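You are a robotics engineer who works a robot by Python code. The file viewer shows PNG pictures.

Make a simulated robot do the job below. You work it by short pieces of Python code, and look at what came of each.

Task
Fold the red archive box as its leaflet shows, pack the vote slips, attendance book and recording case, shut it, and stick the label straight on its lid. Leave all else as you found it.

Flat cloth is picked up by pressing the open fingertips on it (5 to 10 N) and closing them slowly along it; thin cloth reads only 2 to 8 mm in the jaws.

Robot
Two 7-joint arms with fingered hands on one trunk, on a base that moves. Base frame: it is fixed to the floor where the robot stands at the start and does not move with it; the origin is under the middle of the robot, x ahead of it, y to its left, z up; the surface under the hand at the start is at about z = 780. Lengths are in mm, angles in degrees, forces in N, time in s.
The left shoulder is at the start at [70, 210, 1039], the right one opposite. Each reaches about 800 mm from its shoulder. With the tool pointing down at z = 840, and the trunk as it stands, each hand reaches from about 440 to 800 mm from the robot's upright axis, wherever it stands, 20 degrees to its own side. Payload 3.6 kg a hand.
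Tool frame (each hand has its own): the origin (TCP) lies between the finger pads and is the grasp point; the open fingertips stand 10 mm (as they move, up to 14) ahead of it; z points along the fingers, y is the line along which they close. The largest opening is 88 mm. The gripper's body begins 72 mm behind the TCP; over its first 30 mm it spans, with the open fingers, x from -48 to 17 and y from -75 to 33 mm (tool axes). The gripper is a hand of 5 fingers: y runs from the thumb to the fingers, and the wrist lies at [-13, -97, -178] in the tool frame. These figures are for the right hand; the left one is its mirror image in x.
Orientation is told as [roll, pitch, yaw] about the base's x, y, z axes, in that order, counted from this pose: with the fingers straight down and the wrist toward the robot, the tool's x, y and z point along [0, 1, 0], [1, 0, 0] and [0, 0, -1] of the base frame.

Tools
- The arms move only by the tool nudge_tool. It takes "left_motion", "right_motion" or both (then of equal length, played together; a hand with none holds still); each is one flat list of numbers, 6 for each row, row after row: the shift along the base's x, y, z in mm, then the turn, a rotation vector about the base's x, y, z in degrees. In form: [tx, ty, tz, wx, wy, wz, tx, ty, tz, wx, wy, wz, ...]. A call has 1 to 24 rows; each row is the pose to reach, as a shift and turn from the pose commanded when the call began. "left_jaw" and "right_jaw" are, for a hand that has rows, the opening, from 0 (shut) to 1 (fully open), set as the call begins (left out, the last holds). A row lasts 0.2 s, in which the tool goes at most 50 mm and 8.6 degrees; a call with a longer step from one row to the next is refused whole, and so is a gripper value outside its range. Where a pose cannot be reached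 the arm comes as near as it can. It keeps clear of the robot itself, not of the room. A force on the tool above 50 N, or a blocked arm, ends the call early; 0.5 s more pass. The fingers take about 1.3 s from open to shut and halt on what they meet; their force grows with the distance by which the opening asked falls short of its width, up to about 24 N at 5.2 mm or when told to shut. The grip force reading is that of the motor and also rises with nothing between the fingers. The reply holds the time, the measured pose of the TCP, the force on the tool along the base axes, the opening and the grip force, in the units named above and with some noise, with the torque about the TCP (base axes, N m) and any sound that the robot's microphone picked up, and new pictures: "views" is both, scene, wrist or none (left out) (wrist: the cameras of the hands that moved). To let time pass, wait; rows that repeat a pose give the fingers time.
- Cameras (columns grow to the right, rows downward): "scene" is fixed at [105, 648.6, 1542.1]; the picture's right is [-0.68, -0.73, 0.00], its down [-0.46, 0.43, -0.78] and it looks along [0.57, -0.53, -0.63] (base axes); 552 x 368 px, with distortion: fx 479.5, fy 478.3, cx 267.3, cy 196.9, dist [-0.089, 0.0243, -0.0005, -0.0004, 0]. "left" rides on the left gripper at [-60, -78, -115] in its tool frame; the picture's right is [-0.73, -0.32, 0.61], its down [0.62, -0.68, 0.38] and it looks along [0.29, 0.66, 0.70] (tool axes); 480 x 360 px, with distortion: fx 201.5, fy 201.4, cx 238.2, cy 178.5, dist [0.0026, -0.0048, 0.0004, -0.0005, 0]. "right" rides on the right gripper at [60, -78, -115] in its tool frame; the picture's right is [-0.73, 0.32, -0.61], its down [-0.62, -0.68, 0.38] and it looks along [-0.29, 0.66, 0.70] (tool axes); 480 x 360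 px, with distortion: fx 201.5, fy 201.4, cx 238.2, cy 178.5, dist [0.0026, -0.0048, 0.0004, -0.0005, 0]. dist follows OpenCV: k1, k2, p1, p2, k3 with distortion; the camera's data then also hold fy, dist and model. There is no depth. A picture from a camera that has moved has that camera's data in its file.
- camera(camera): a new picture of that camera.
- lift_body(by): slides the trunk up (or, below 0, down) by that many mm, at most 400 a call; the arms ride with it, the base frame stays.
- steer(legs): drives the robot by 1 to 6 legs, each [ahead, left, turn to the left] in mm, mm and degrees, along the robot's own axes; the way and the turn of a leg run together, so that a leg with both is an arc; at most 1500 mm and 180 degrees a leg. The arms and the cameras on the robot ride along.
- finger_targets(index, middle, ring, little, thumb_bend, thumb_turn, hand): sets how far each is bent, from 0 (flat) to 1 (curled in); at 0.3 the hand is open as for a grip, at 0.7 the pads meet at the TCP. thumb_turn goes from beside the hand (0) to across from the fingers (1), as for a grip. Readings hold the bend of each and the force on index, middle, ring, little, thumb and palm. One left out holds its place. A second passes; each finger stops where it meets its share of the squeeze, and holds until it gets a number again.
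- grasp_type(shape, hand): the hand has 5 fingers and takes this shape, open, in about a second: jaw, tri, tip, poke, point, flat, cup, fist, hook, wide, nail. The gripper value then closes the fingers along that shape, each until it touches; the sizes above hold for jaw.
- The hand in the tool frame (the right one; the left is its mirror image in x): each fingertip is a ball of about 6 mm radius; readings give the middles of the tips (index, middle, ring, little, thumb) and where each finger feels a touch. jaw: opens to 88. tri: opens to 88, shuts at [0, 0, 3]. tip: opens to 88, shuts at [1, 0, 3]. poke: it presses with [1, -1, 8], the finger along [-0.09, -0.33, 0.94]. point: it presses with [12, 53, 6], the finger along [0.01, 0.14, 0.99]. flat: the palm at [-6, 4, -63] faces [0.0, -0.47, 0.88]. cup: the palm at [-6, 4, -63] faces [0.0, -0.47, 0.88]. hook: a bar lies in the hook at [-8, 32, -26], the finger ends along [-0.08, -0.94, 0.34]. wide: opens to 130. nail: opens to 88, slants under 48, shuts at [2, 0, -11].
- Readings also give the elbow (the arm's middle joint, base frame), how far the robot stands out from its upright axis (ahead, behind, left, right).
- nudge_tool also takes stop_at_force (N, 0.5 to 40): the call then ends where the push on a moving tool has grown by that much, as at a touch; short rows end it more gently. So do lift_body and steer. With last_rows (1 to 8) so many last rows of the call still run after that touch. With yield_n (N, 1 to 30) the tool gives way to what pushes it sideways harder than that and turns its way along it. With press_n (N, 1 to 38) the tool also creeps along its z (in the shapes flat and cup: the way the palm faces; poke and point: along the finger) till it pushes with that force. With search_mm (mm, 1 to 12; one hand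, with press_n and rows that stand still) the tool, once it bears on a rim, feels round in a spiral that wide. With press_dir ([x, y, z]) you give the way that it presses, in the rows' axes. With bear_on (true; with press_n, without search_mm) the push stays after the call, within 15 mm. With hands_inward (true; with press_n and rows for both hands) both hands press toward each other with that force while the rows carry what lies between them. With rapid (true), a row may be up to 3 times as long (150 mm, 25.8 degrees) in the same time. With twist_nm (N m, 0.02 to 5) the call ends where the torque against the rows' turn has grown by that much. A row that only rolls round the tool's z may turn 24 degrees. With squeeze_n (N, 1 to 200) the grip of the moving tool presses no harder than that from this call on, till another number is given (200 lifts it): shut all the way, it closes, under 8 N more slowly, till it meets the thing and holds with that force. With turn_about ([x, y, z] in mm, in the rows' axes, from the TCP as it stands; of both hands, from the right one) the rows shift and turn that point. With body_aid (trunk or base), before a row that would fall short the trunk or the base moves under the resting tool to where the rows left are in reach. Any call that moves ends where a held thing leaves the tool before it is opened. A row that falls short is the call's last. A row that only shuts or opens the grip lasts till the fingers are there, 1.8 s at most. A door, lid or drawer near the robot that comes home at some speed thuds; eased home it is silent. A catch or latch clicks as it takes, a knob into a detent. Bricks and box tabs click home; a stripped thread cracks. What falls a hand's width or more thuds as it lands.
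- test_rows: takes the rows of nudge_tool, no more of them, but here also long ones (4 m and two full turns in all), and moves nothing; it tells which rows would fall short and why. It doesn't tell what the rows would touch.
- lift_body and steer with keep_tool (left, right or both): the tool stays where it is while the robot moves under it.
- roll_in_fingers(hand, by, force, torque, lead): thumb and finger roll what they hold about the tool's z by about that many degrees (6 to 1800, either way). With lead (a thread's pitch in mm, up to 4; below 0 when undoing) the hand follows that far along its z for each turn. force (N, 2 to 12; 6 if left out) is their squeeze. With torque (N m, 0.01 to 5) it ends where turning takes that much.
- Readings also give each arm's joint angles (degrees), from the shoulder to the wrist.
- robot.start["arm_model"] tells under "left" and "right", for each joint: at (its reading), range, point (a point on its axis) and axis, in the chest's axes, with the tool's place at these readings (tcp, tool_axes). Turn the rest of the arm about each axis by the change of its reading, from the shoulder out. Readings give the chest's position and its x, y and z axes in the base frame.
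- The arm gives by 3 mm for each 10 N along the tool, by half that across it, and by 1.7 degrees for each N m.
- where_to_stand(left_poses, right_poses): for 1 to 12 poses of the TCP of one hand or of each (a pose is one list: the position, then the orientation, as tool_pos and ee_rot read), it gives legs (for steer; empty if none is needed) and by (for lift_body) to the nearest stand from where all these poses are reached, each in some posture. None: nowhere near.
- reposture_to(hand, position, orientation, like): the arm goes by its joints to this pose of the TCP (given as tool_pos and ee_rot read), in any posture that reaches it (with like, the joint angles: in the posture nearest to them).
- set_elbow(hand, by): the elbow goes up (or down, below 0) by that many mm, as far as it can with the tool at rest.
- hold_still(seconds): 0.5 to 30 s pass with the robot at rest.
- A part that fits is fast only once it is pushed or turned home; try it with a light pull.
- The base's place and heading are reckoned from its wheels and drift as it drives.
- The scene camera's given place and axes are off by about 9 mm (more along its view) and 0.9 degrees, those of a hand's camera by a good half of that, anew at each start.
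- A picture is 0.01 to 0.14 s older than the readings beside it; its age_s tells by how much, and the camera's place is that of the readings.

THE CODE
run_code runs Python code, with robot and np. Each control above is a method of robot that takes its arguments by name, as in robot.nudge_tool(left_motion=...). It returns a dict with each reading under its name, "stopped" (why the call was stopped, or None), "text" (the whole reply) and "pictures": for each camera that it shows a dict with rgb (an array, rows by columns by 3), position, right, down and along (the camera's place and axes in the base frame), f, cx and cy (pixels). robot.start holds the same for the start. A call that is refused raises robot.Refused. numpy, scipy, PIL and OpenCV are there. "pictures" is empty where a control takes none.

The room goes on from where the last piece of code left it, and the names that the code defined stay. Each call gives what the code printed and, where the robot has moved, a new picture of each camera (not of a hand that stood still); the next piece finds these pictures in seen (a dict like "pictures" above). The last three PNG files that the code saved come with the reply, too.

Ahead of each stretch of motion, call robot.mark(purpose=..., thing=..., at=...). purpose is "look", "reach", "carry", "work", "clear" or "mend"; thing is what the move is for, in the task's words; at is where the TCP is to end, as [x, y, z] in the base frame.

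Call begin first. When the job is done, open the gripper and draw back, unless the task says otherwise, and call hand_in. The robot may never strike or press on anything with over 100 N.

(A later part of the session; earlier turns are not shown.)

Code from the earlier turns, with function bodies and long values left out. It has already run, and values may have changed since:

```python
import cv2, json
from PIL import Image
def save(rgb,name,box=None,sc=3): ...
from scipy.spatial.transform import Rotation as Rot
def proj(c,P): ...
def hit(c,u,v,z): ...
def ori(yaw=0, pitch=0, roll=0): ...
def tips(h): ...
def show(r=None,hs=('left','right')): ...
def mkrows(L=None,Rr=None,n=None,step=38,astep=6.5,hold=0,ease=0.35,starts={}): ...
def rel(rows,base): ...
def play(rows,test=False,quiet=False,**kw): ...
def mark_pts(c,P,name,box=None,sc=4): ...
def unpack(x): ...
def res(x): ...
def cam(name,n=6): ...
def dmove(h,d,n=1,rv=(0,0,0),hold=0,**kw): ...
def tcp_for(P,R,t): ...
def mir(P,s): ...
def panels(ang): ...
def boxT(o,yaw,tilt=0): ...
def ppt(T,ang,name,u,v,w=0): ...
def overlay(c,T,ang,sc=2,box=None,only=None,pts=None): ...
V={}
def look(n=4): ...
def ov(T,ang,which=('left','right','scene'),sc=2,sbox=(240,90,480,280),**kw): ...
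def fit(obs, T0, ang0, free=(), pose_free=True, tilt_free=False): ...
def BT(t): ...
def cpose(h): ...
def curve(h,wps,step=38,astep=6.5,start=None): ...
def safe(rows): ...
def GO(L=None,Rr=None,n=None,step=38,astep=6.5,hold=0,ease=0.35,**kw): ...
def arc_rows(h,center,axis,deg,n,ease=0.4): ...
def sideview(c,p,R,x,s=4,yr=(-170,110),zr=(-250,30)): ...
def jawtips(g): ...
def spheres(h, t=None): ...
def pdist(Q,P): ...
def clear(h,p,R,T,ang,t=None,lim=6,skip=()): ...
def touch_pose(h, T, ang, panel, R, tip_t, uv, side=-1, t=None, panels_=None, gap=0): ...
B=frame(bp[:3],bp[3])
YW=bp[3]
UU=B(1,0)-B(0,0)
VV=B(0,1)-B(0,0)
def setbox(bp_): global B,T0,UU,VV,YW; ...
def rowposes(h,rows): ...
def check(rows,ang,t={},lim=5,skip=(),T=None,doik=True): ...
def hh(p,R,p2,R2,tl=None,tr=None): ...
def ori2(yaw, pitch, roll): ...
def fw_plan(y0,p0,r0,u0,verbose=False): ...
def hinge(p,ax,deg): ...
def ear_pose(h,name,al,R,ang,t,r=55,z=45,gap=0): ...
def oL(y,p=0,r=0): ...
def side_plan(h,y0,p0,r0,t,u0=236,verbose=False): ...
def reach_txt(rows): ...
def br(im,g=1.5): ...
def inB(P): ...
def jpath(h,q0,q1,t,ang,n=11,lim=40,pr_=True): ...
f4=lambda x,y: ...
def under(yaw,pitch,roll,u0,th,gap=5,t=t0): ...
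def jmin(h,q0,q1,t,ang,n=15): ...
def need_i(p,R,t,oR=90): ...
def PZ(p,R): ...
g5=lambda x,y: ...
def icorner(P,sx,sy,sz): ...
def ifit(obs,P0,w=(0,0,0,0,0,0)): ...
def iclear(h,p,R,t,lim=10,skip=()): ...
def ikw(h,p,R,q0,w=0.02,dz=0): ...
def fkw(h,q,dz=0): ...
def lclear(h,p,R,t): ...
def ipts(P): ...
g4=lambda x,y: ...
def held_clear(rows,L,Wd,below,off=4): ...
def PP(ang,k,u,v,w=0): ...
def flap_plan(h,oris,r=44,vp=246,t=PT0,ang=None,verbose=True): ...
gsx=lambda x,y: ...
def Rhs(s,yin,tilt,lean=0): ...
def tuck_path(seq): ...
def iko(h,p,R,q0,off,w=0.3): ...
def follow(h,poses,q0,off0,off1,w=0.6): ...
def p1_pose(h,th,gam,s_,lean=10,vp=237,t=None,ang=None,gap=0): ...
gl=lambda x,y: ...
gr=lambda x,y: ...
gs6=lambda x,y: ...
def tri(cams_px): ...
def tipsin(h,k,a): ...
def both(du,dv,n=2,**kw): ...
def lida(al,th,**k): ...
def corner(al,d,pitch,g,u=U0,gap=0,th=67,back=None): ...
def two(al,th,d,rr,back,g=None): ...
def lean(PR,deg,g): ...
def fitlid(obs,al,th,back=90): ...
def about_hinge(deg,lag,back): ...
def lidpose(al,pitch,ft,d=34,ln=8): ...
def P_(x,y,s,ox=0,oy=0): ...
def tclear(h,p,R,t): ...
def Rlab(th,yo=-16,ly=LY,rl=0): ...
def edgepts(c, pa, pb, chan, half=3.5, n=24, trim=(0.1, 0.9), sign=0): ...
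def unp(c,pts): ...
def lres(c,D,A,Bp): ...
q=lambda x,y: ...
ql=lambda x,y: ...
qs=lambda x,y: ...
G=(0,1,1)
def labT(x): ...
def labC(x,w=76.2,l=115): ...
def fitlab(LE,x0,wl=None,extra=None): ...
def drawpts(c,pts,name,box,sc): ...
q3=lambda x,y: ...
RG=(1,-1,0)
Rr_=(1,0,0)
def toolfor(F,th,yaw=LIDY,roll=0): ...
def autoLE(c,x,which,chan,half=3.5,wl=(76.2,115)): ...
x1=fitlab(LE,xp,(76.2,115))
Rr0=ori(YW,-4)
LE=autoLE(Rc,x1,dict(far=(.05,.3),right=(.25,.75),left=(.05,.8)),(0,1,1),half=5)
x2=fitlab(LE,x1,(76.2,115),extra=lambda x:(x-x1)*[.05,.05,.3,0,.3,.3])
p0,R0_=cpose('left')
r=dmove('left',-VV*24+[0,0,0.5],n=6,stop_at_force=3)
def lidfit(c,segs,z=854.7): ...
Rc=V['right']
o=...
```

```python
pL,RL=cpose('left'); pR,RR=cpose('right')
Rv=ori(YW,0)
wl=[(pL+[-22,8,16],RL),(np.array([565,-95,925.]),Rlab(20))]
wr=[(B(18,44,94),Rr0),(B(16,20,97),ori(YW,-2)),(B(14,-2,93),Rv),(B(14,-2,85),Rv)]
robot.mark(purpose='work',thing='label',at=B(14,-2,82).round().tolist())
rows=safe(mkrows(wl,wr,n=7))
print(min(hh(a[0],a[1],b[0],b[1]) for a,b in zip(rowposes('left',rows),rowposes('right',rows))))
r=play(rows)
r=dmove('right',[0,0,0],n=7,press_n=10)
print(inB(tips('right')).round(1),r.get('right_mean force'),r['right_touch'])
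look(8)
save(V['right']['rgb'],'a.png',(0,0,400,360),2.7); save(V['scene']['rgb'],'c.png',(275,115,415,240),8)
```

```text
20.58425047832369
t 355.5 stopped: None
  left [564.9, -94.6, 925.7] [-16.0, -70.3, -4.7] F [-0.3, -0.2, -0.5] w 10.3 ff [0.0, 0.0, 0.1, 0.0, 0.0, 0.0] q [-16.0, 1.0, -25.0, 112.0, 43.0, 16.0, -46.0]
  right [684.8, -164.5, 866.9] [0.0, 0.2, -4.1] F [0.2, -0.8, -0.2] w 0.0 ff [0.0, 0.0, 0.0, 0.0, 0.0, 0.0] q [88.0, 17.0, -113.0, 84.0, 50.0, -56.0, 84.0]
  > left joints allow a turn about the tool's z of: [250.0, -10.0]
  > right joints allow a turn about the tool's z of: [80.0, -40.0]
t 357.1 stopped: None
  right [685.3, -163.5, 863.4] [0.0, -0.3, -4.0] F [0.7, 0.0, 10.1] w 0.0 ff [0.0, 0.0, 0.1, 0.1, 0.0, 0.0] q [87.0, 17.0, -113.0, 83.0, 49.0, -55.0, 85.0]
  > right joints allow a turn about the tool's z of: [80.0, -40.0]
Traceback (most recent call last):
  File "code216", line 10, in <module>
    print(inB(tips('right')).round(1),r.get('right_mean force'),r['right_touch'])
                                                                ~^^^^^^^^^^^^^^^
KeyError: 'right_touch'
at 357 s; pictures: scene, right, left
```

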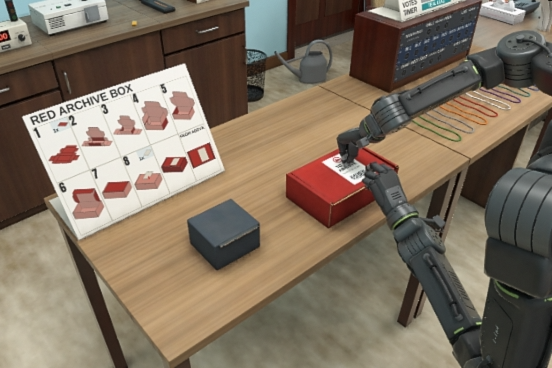

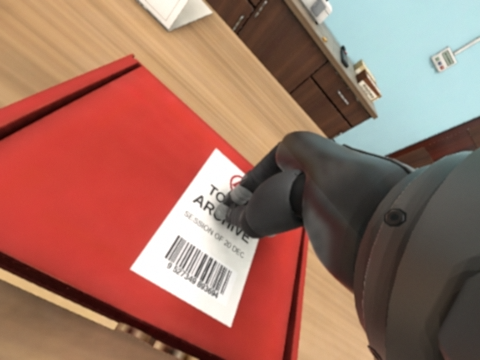

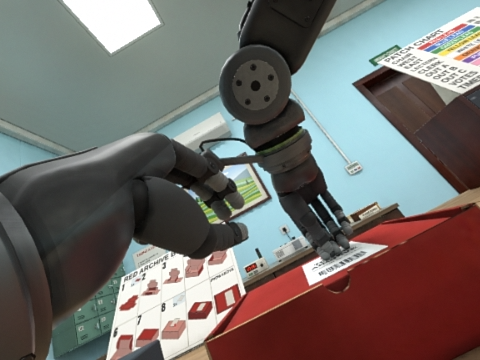

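```python
Rs=Rv@Rot.from_euler('y',4,degrees=True).as_matrix()
print((jawtips(0.85)@Rs.T).round(1))
robot.mark(purpose='work',thing='label',at=B(-4,-2,80).round().tolist())
r=dmove('right',[0,0,16],n=2)
wl=[(np.array([545,-10,945.]),Rlab(28)),(np.array([520,130,960.]),ori(-15,52))]
wr=[(B(4,-2,97),Rs),(B(-4,-2,93),Rs),(B(-4,-2,86),Rs)]
rows=safe(mkrows(wl,wr,n=8))
r=play(rows,left_jaw=1,right_jaw=0.85)
print(inB(tips('right')).round(1))
r=dmove('right',[0,0,0],n=7,press_n=10)
print(inB(tips('right')).round(1),r.get('right_mean force'),r.get('right_touch'))
look(6)
save(V['right']['rgb'],'a.png',(0,0,400,360),2.7); save(V['scene']['rgb'],'c.png',(275,115,415,240),8)
```

```text
[[ 42.8   2.2  -3.8]
 [ 42.7 -11.7  -5.7]
 [ 41.7 -25.8  -3.6]
 [ 39.3 -39.7  10.5]
 [-43.4   3.3  -3.3]]
t 358.1 stopped: None
  right [683.9, -163.8, 875.8] [0.0, 0.1, -4.0] F [-0.3, 1.3, 0.1] w 0.0 ff [0.0, 0.1, 0.0, 0.1, 0.0, 0.0] q [88.0, 18.0, -112.0, 85.0, 50.0, -56.0, 84.0]
  > right joints allow a turn about the tool's z of: [80.0, -40.0]
t 360.3 stopped: None
  left [521.0, 128.5, 960.0] [-0.2, -52.0, -14.9] F [0.2, 0.1, -0.4] w 80.8 ff [0.1, 0.1, 0.0, 0.1, 0.0, 0.1] q [-36.0, 10.0, 16.0, 143.0, 42.0, -22.0, -22.0]
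  right [686.4, -146.5, 866.2] [3.9, -0.5, -4.2] F [-0.1, 0.1, 1.3] w 76.0 ff [0.1, 0.5, 0.0, 0.1, 0.0, 0.0] q [86.0, 17.0, -111.0, 84.0, 48.0, -54.0, 86.0]
  > left joints allow a turn about the tool's z of: [50.0, 0.0]
  > right joints allow a turn about the tool's z of: [80.0, -30.0]
[[ -8.5  40.3  79.4]
 [  5.   43.2  79.9]
 [ 19.8  43.7  82.9]
 [ 33.   42.6  95.5]
 [ -4.  -44.6  81.4]]
t 362.4 stopped: None
  right [684.5, -145.5, 864.6] [3.7, -1.4, -4.3] F [-2.1, -0.7, 11.3] w 73.0 ff [0.1, 11.3, 0.0, 0.0, 0.0, 0.0] q [86.0, 17.0, -111.0, 83.0, 46.0, -54.0, 87.0]
  > right joints allow a turn about the tool's z of: [80.0, -30.0]
[[ -9.1  41.7  80.6]
 [  4.4  40.6  79.2]
 [ 19.   41.7  82.1]
 [ 32.2  40.4  94.7]
 [ -4.9 -46.5  79.1]] [-1.15, -0.49, 8.7] [None, [-13.1, 43.8, 9.8], None, None, None]
at 365 s; pictures: scene, right, left, a.png, c.png
```

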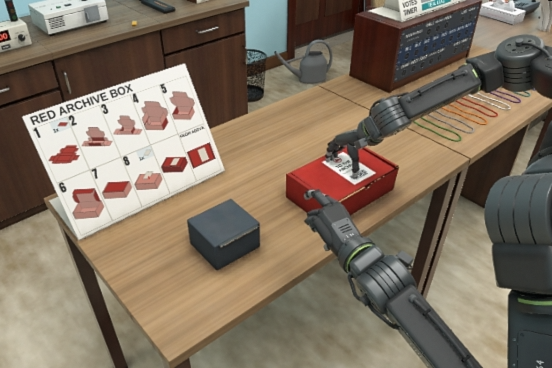

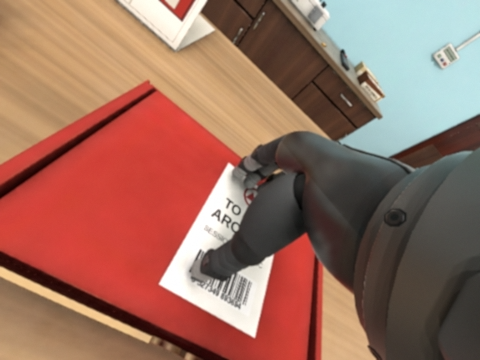

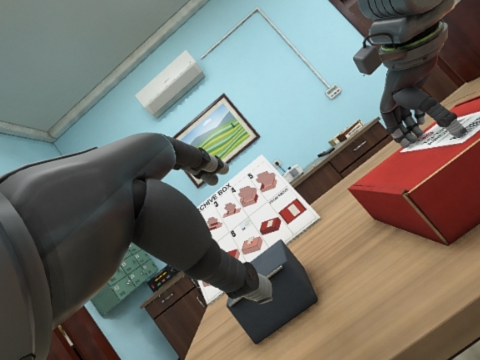

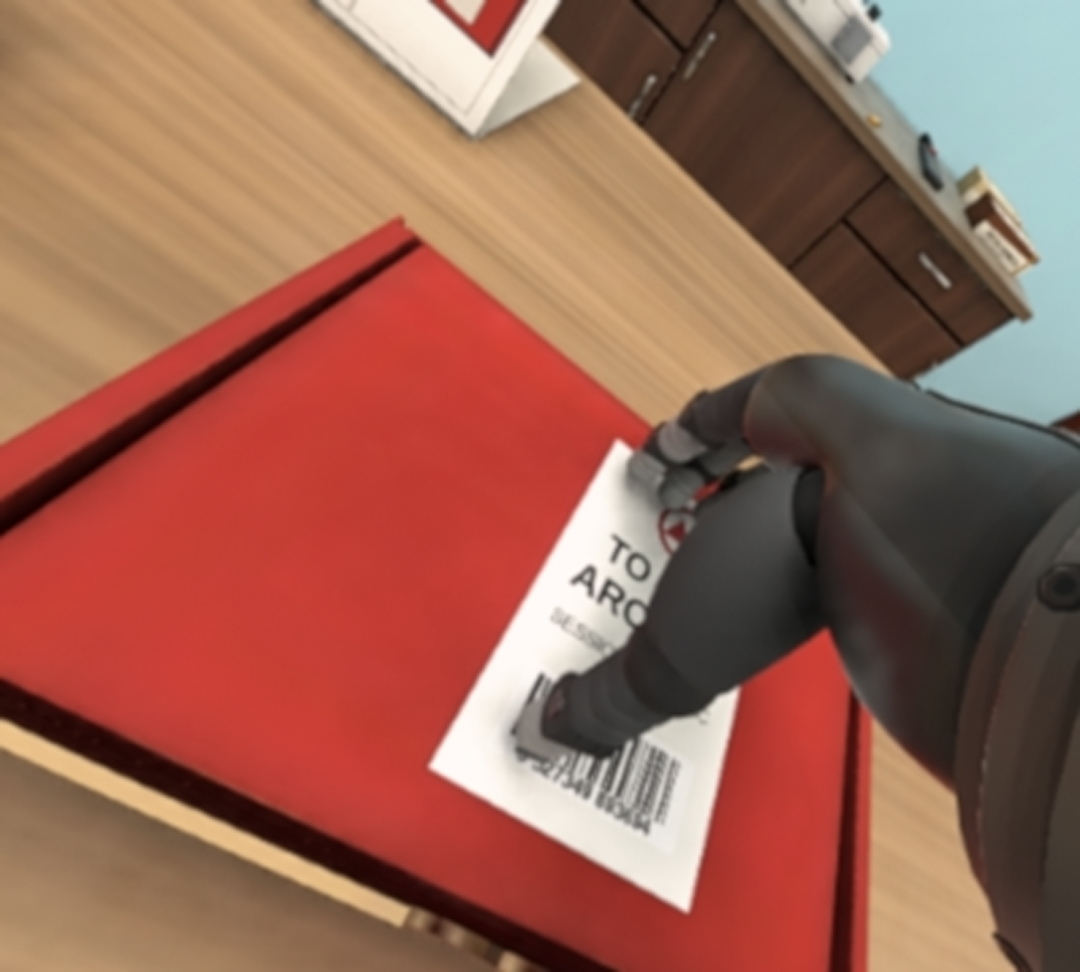

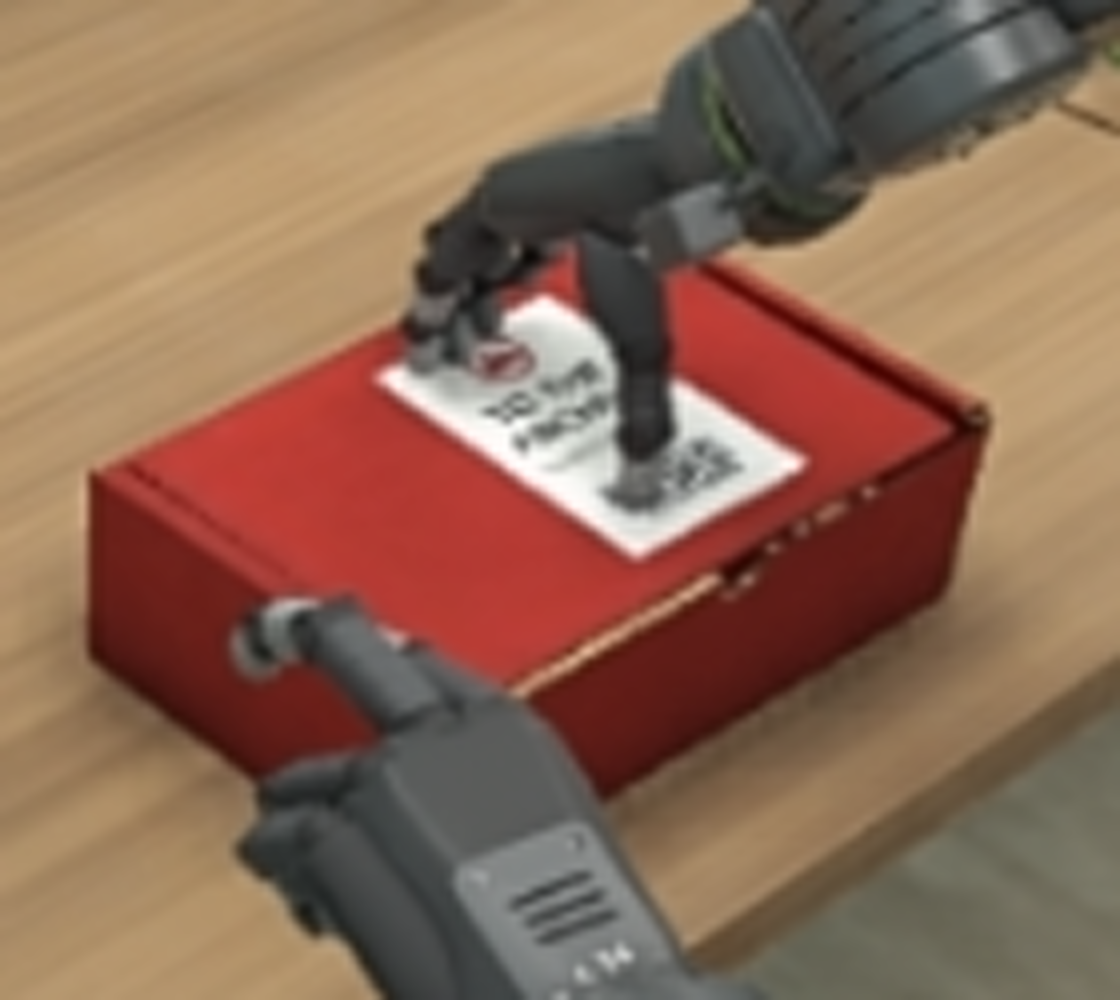

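```python
rv=(UU*2.6).tolist()   # about the box's right axis: fingers up, thumb down
r=dmove('right',[0,0,0],n=3,rv=rv,hold=4,press_n=12)
print(inB(tips('right')).round(1),r.get('right_mean force'),r.get('right_touch'))
```

```text
t 368.6 stopped: None
  right [685.2, -146.2, 863.3] [4.1, -3.3, -4.5] F [-1.6, -1.7, 11.0] w 75.6 ff [0.0, 8.5, 0.1, 0.0, 3.2, 0.0] q [85.0, 17.0, -111.0, 85.0, 43.0, -54.0, 90.0]
  > right joints allow a turn about the tool's z of: [80.0, -40.0]
[[ -8.3  42.5  80.7]
 [  4.6  42.5  79.3]
 [ 19.8  42.3  82. ]
 [ 33.1  40.6  94.6]
 [ -4.8 -45.1  75.1]] [-1.13, -1.42, 11.02] [None, [-13.4, 44.4, 10.1], None, None, [-2.4, -47.2, 7.9]]
at 369 s; pictures: scene
```

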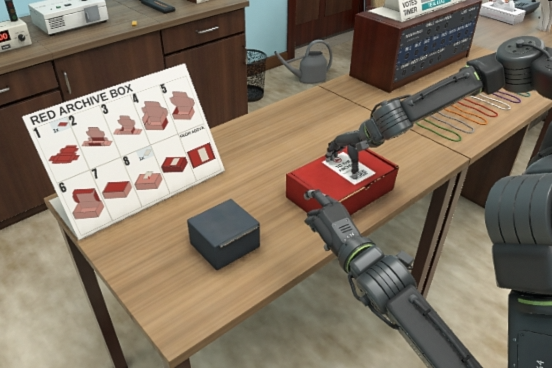

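```python
Rs2=ori(YW,4.0)@Rot.from_euler('y',4,degrees=True).as_matrix()
robot.mark(purpose='work',thing='label',at=B(35,-2,81).round().tolist())
r=GO(Rr=[(B(-3,-2,93),Rs2),(B(16,-2,97),Rs2),(B(35,-2,92),Rs2),(B(35,-2,85.5),Rs2)],n=6)
r=dmove('right',[0,0,0],n=7,press_n=11)
print(inB(tips('right')).round(1),r.get('right_mean force'),r.get('right_touch'))
```

```text
t 370.7 stopped: None
  right [680.9, -185.4, 865.7] [4.1, -3.2, -4.0] F [-0.8, -0.3, 0.2] w 75.5 ff [0.0, 0.0, 0.1, 0.0, 0.0, 0.1] q [87.0, 24.0, -112.0, 89.0, 42.0, -52.0, 89.0]
  > right joints allow a turn about the tool's z of: [90.0, -40.0]
t 372.3 stopped: None
  right [682.8, -184.8, 862.0] [3.9, -3.3, -4.0] F [0.0, -2.0, 11.0] w 70.9 ff [0.0, 5.5, 0.0, 0.0, 4.9, 0.0] q [86.0, 23.0, -112.0, 88.0, 42.0, -52.0, 89.0]
  > right joints allow a turn about the tool's z of: [90.0, -40.0]
[[ 30.   42.8  79.4]
 [ 44.4  43.2  78.6]
 [ 58.1  42.9  80.8]
 [ 71.4  41.3  93.4]
 [ 34.4 -46.2  75.1]] [0.44, -0.86, 8.59] [None, [-12.6, 45.0, 9.5], None, None, [-5.3, -49.3, 6.4]]
at 372 s; pictures: scene, right
```

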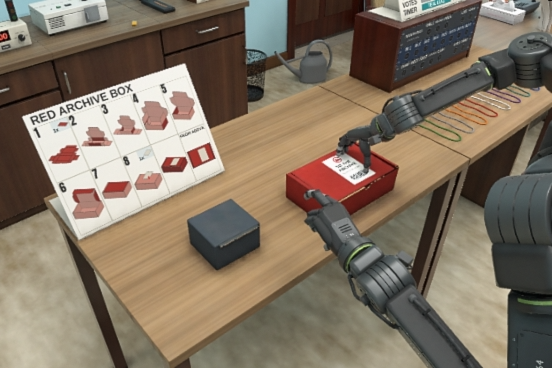

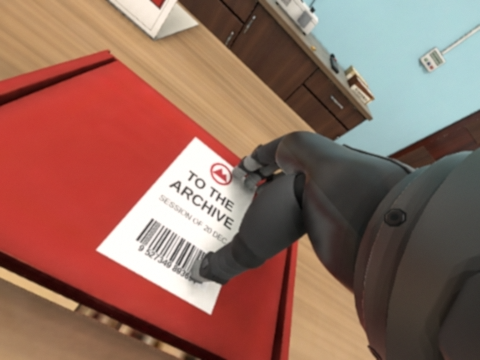

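```python
fin=B(150,-70,215)
robot.mark(purpose='clear',thing='label',at=fin.round().tolist())
rows=safe(mkrows(None,[(B(36,-3,110),Rs2),(B(75,-25,165),ori(YW,4)),(fin,ori(YW,2))],n=10))
v=rows['right']
r=play({'right':v[:3]},quiet=True)
r=play({'right':rel(v[3:],v[2])},right_jaw=1)
look(10)
save(V['right']['rgb'],'a.png',None,2.5); save(V['scene']['rgb'],'b.png',None,2.2); save(V['left']['rgb'],'c.png',(300,90,480,260),5)
```

```text
t 375.8 stopped: None
  right [605.4, -296.2, 998.1] [0.1, -2.1, -3.8] F [-0.1, -0.7, 0.1] w 81.8 ff [0.1, 0.1, 0.0, 0.1, 0.0, 0.0] q [106.0, 49.0, -112.0, 116.0, 56.0, -62.0, 75.0]
  > right joints allow a turn about the tool's z of: [100.0, -120.0]
at 379 s; pictures: scene, right, a.png, b.png, c.png
```

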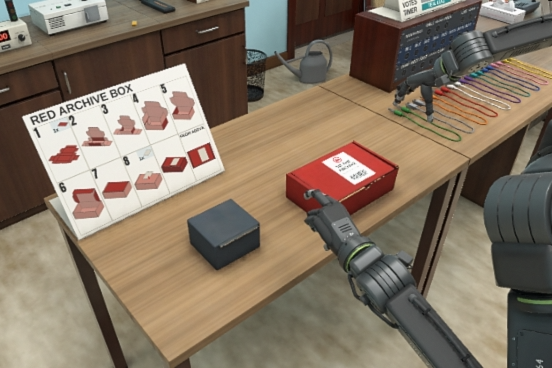

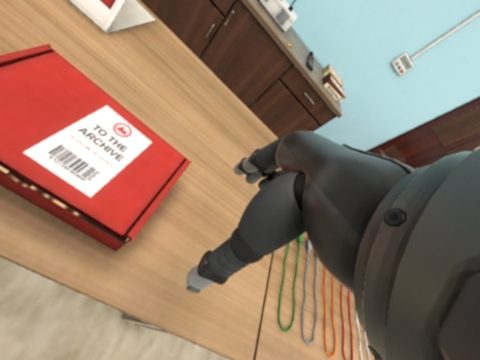

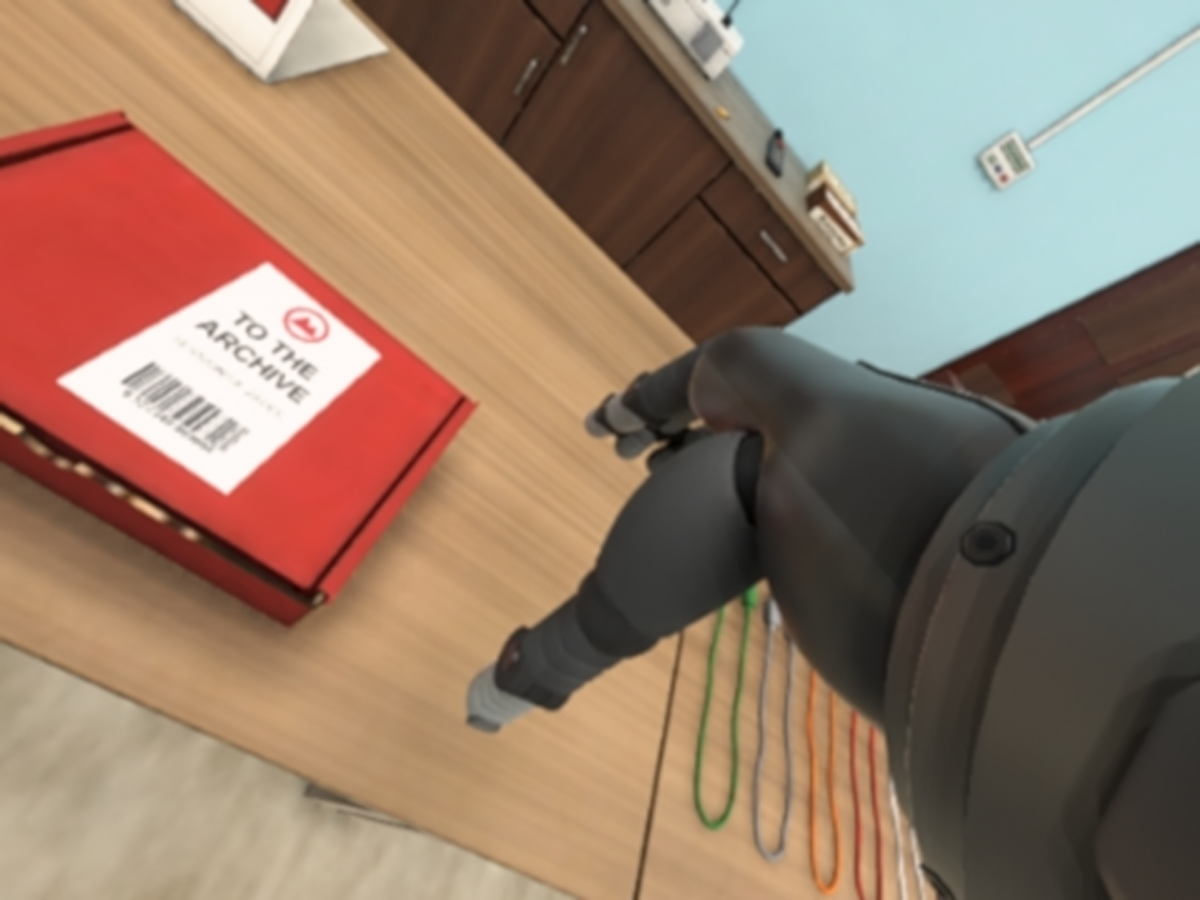

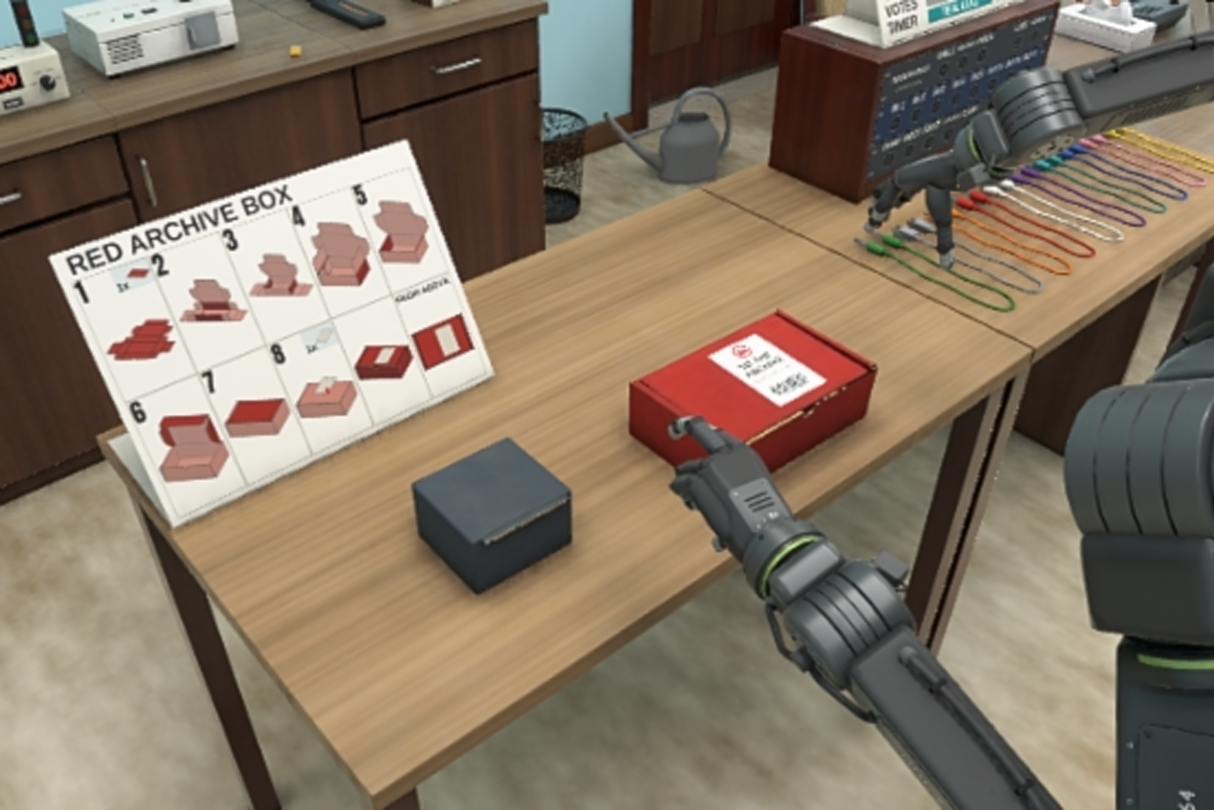

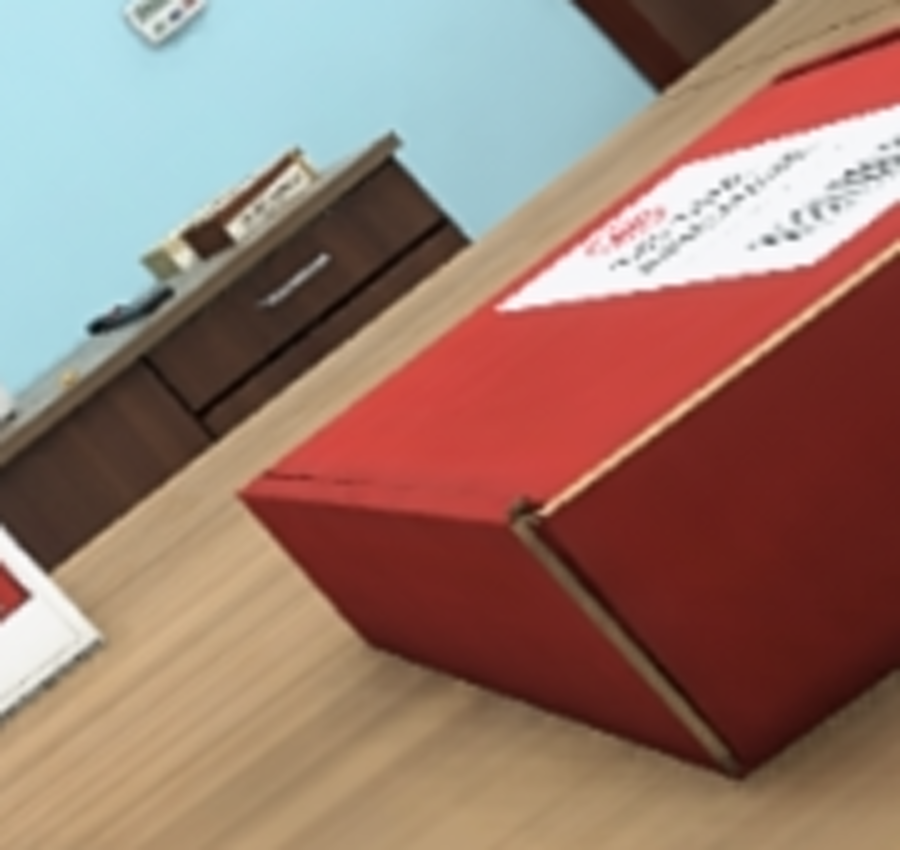

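```python
Rc=V['right']
o=lidfit(Rc,{'back':((-100,72),(100,72),RG,0,3),'front':((-35,-75),(100,-75),Rr_,0,2),'lidR':((107,55),(107,-65),Rr_,1,1.5),
 'labfar':((-14,55),(50,55),G,0,3),'labnear':((-14,-60),(50,-60),G,0,4),'labL':((-20,50),(-20,-55),G,0,4),'labR':((56,50),(56,-55),G,0,4)},z=853.7)
s0=np.asarray(robot.start['pictures']['scene']['rgb']).astype(np.uint8); s1=np.asarray(V['scene']['rgb']).astype(np.uint8)
Image.fromarray(cv2.resize(np.vstack([s0,s1]),None,fx=1.7,fy=1.7,interpolation=cv2.INTER_CUBIC)).save('a.png')
save(V['scene']['rgb'],'b.png',(120,110,232,200),9)
```

```text
back v 71.8 at u -6.0 slope -0.33
front v -76.5 at u 29.0 slope -0.32
lidR u 108.2 at v -11.0 slope 0.01
labfar v 55.1 at u 17.0 slope -1.26
labnear v -61.7 at u 18.0 slope -1.17
labL u -20.5 at v -7.0 slope -0.11
labR u 56.5 at v -7.0 slope -0.68
at 379 s; pictures: a.png, b.png
```

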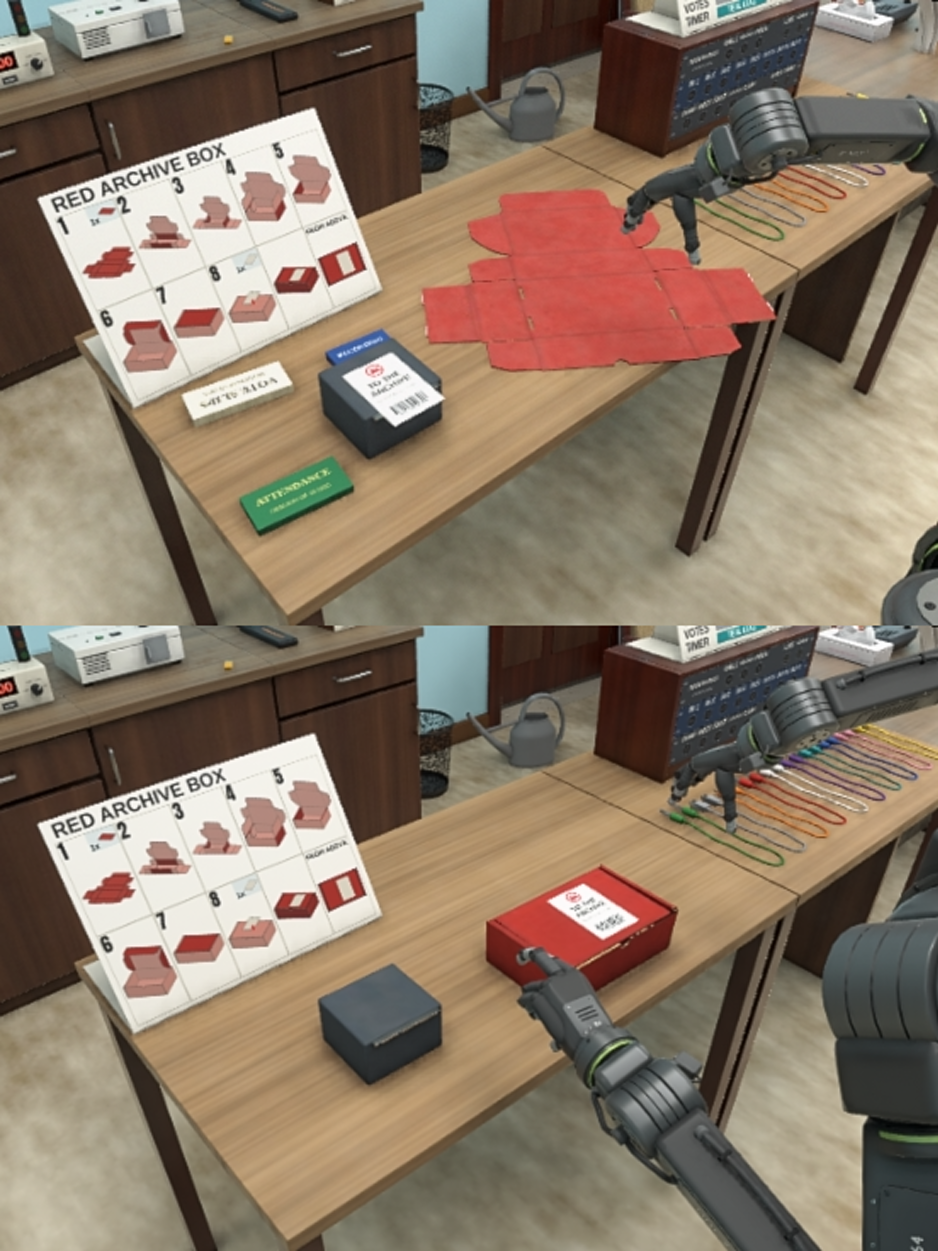

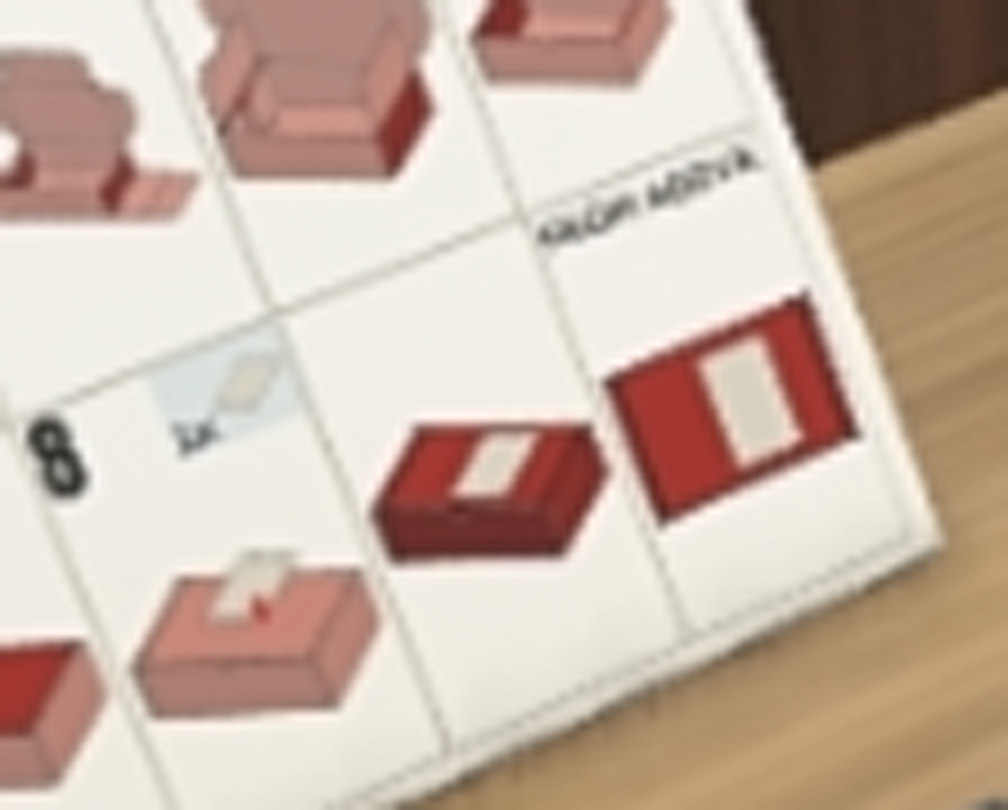

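Request:
hand_in()

```text
Handed in.
```

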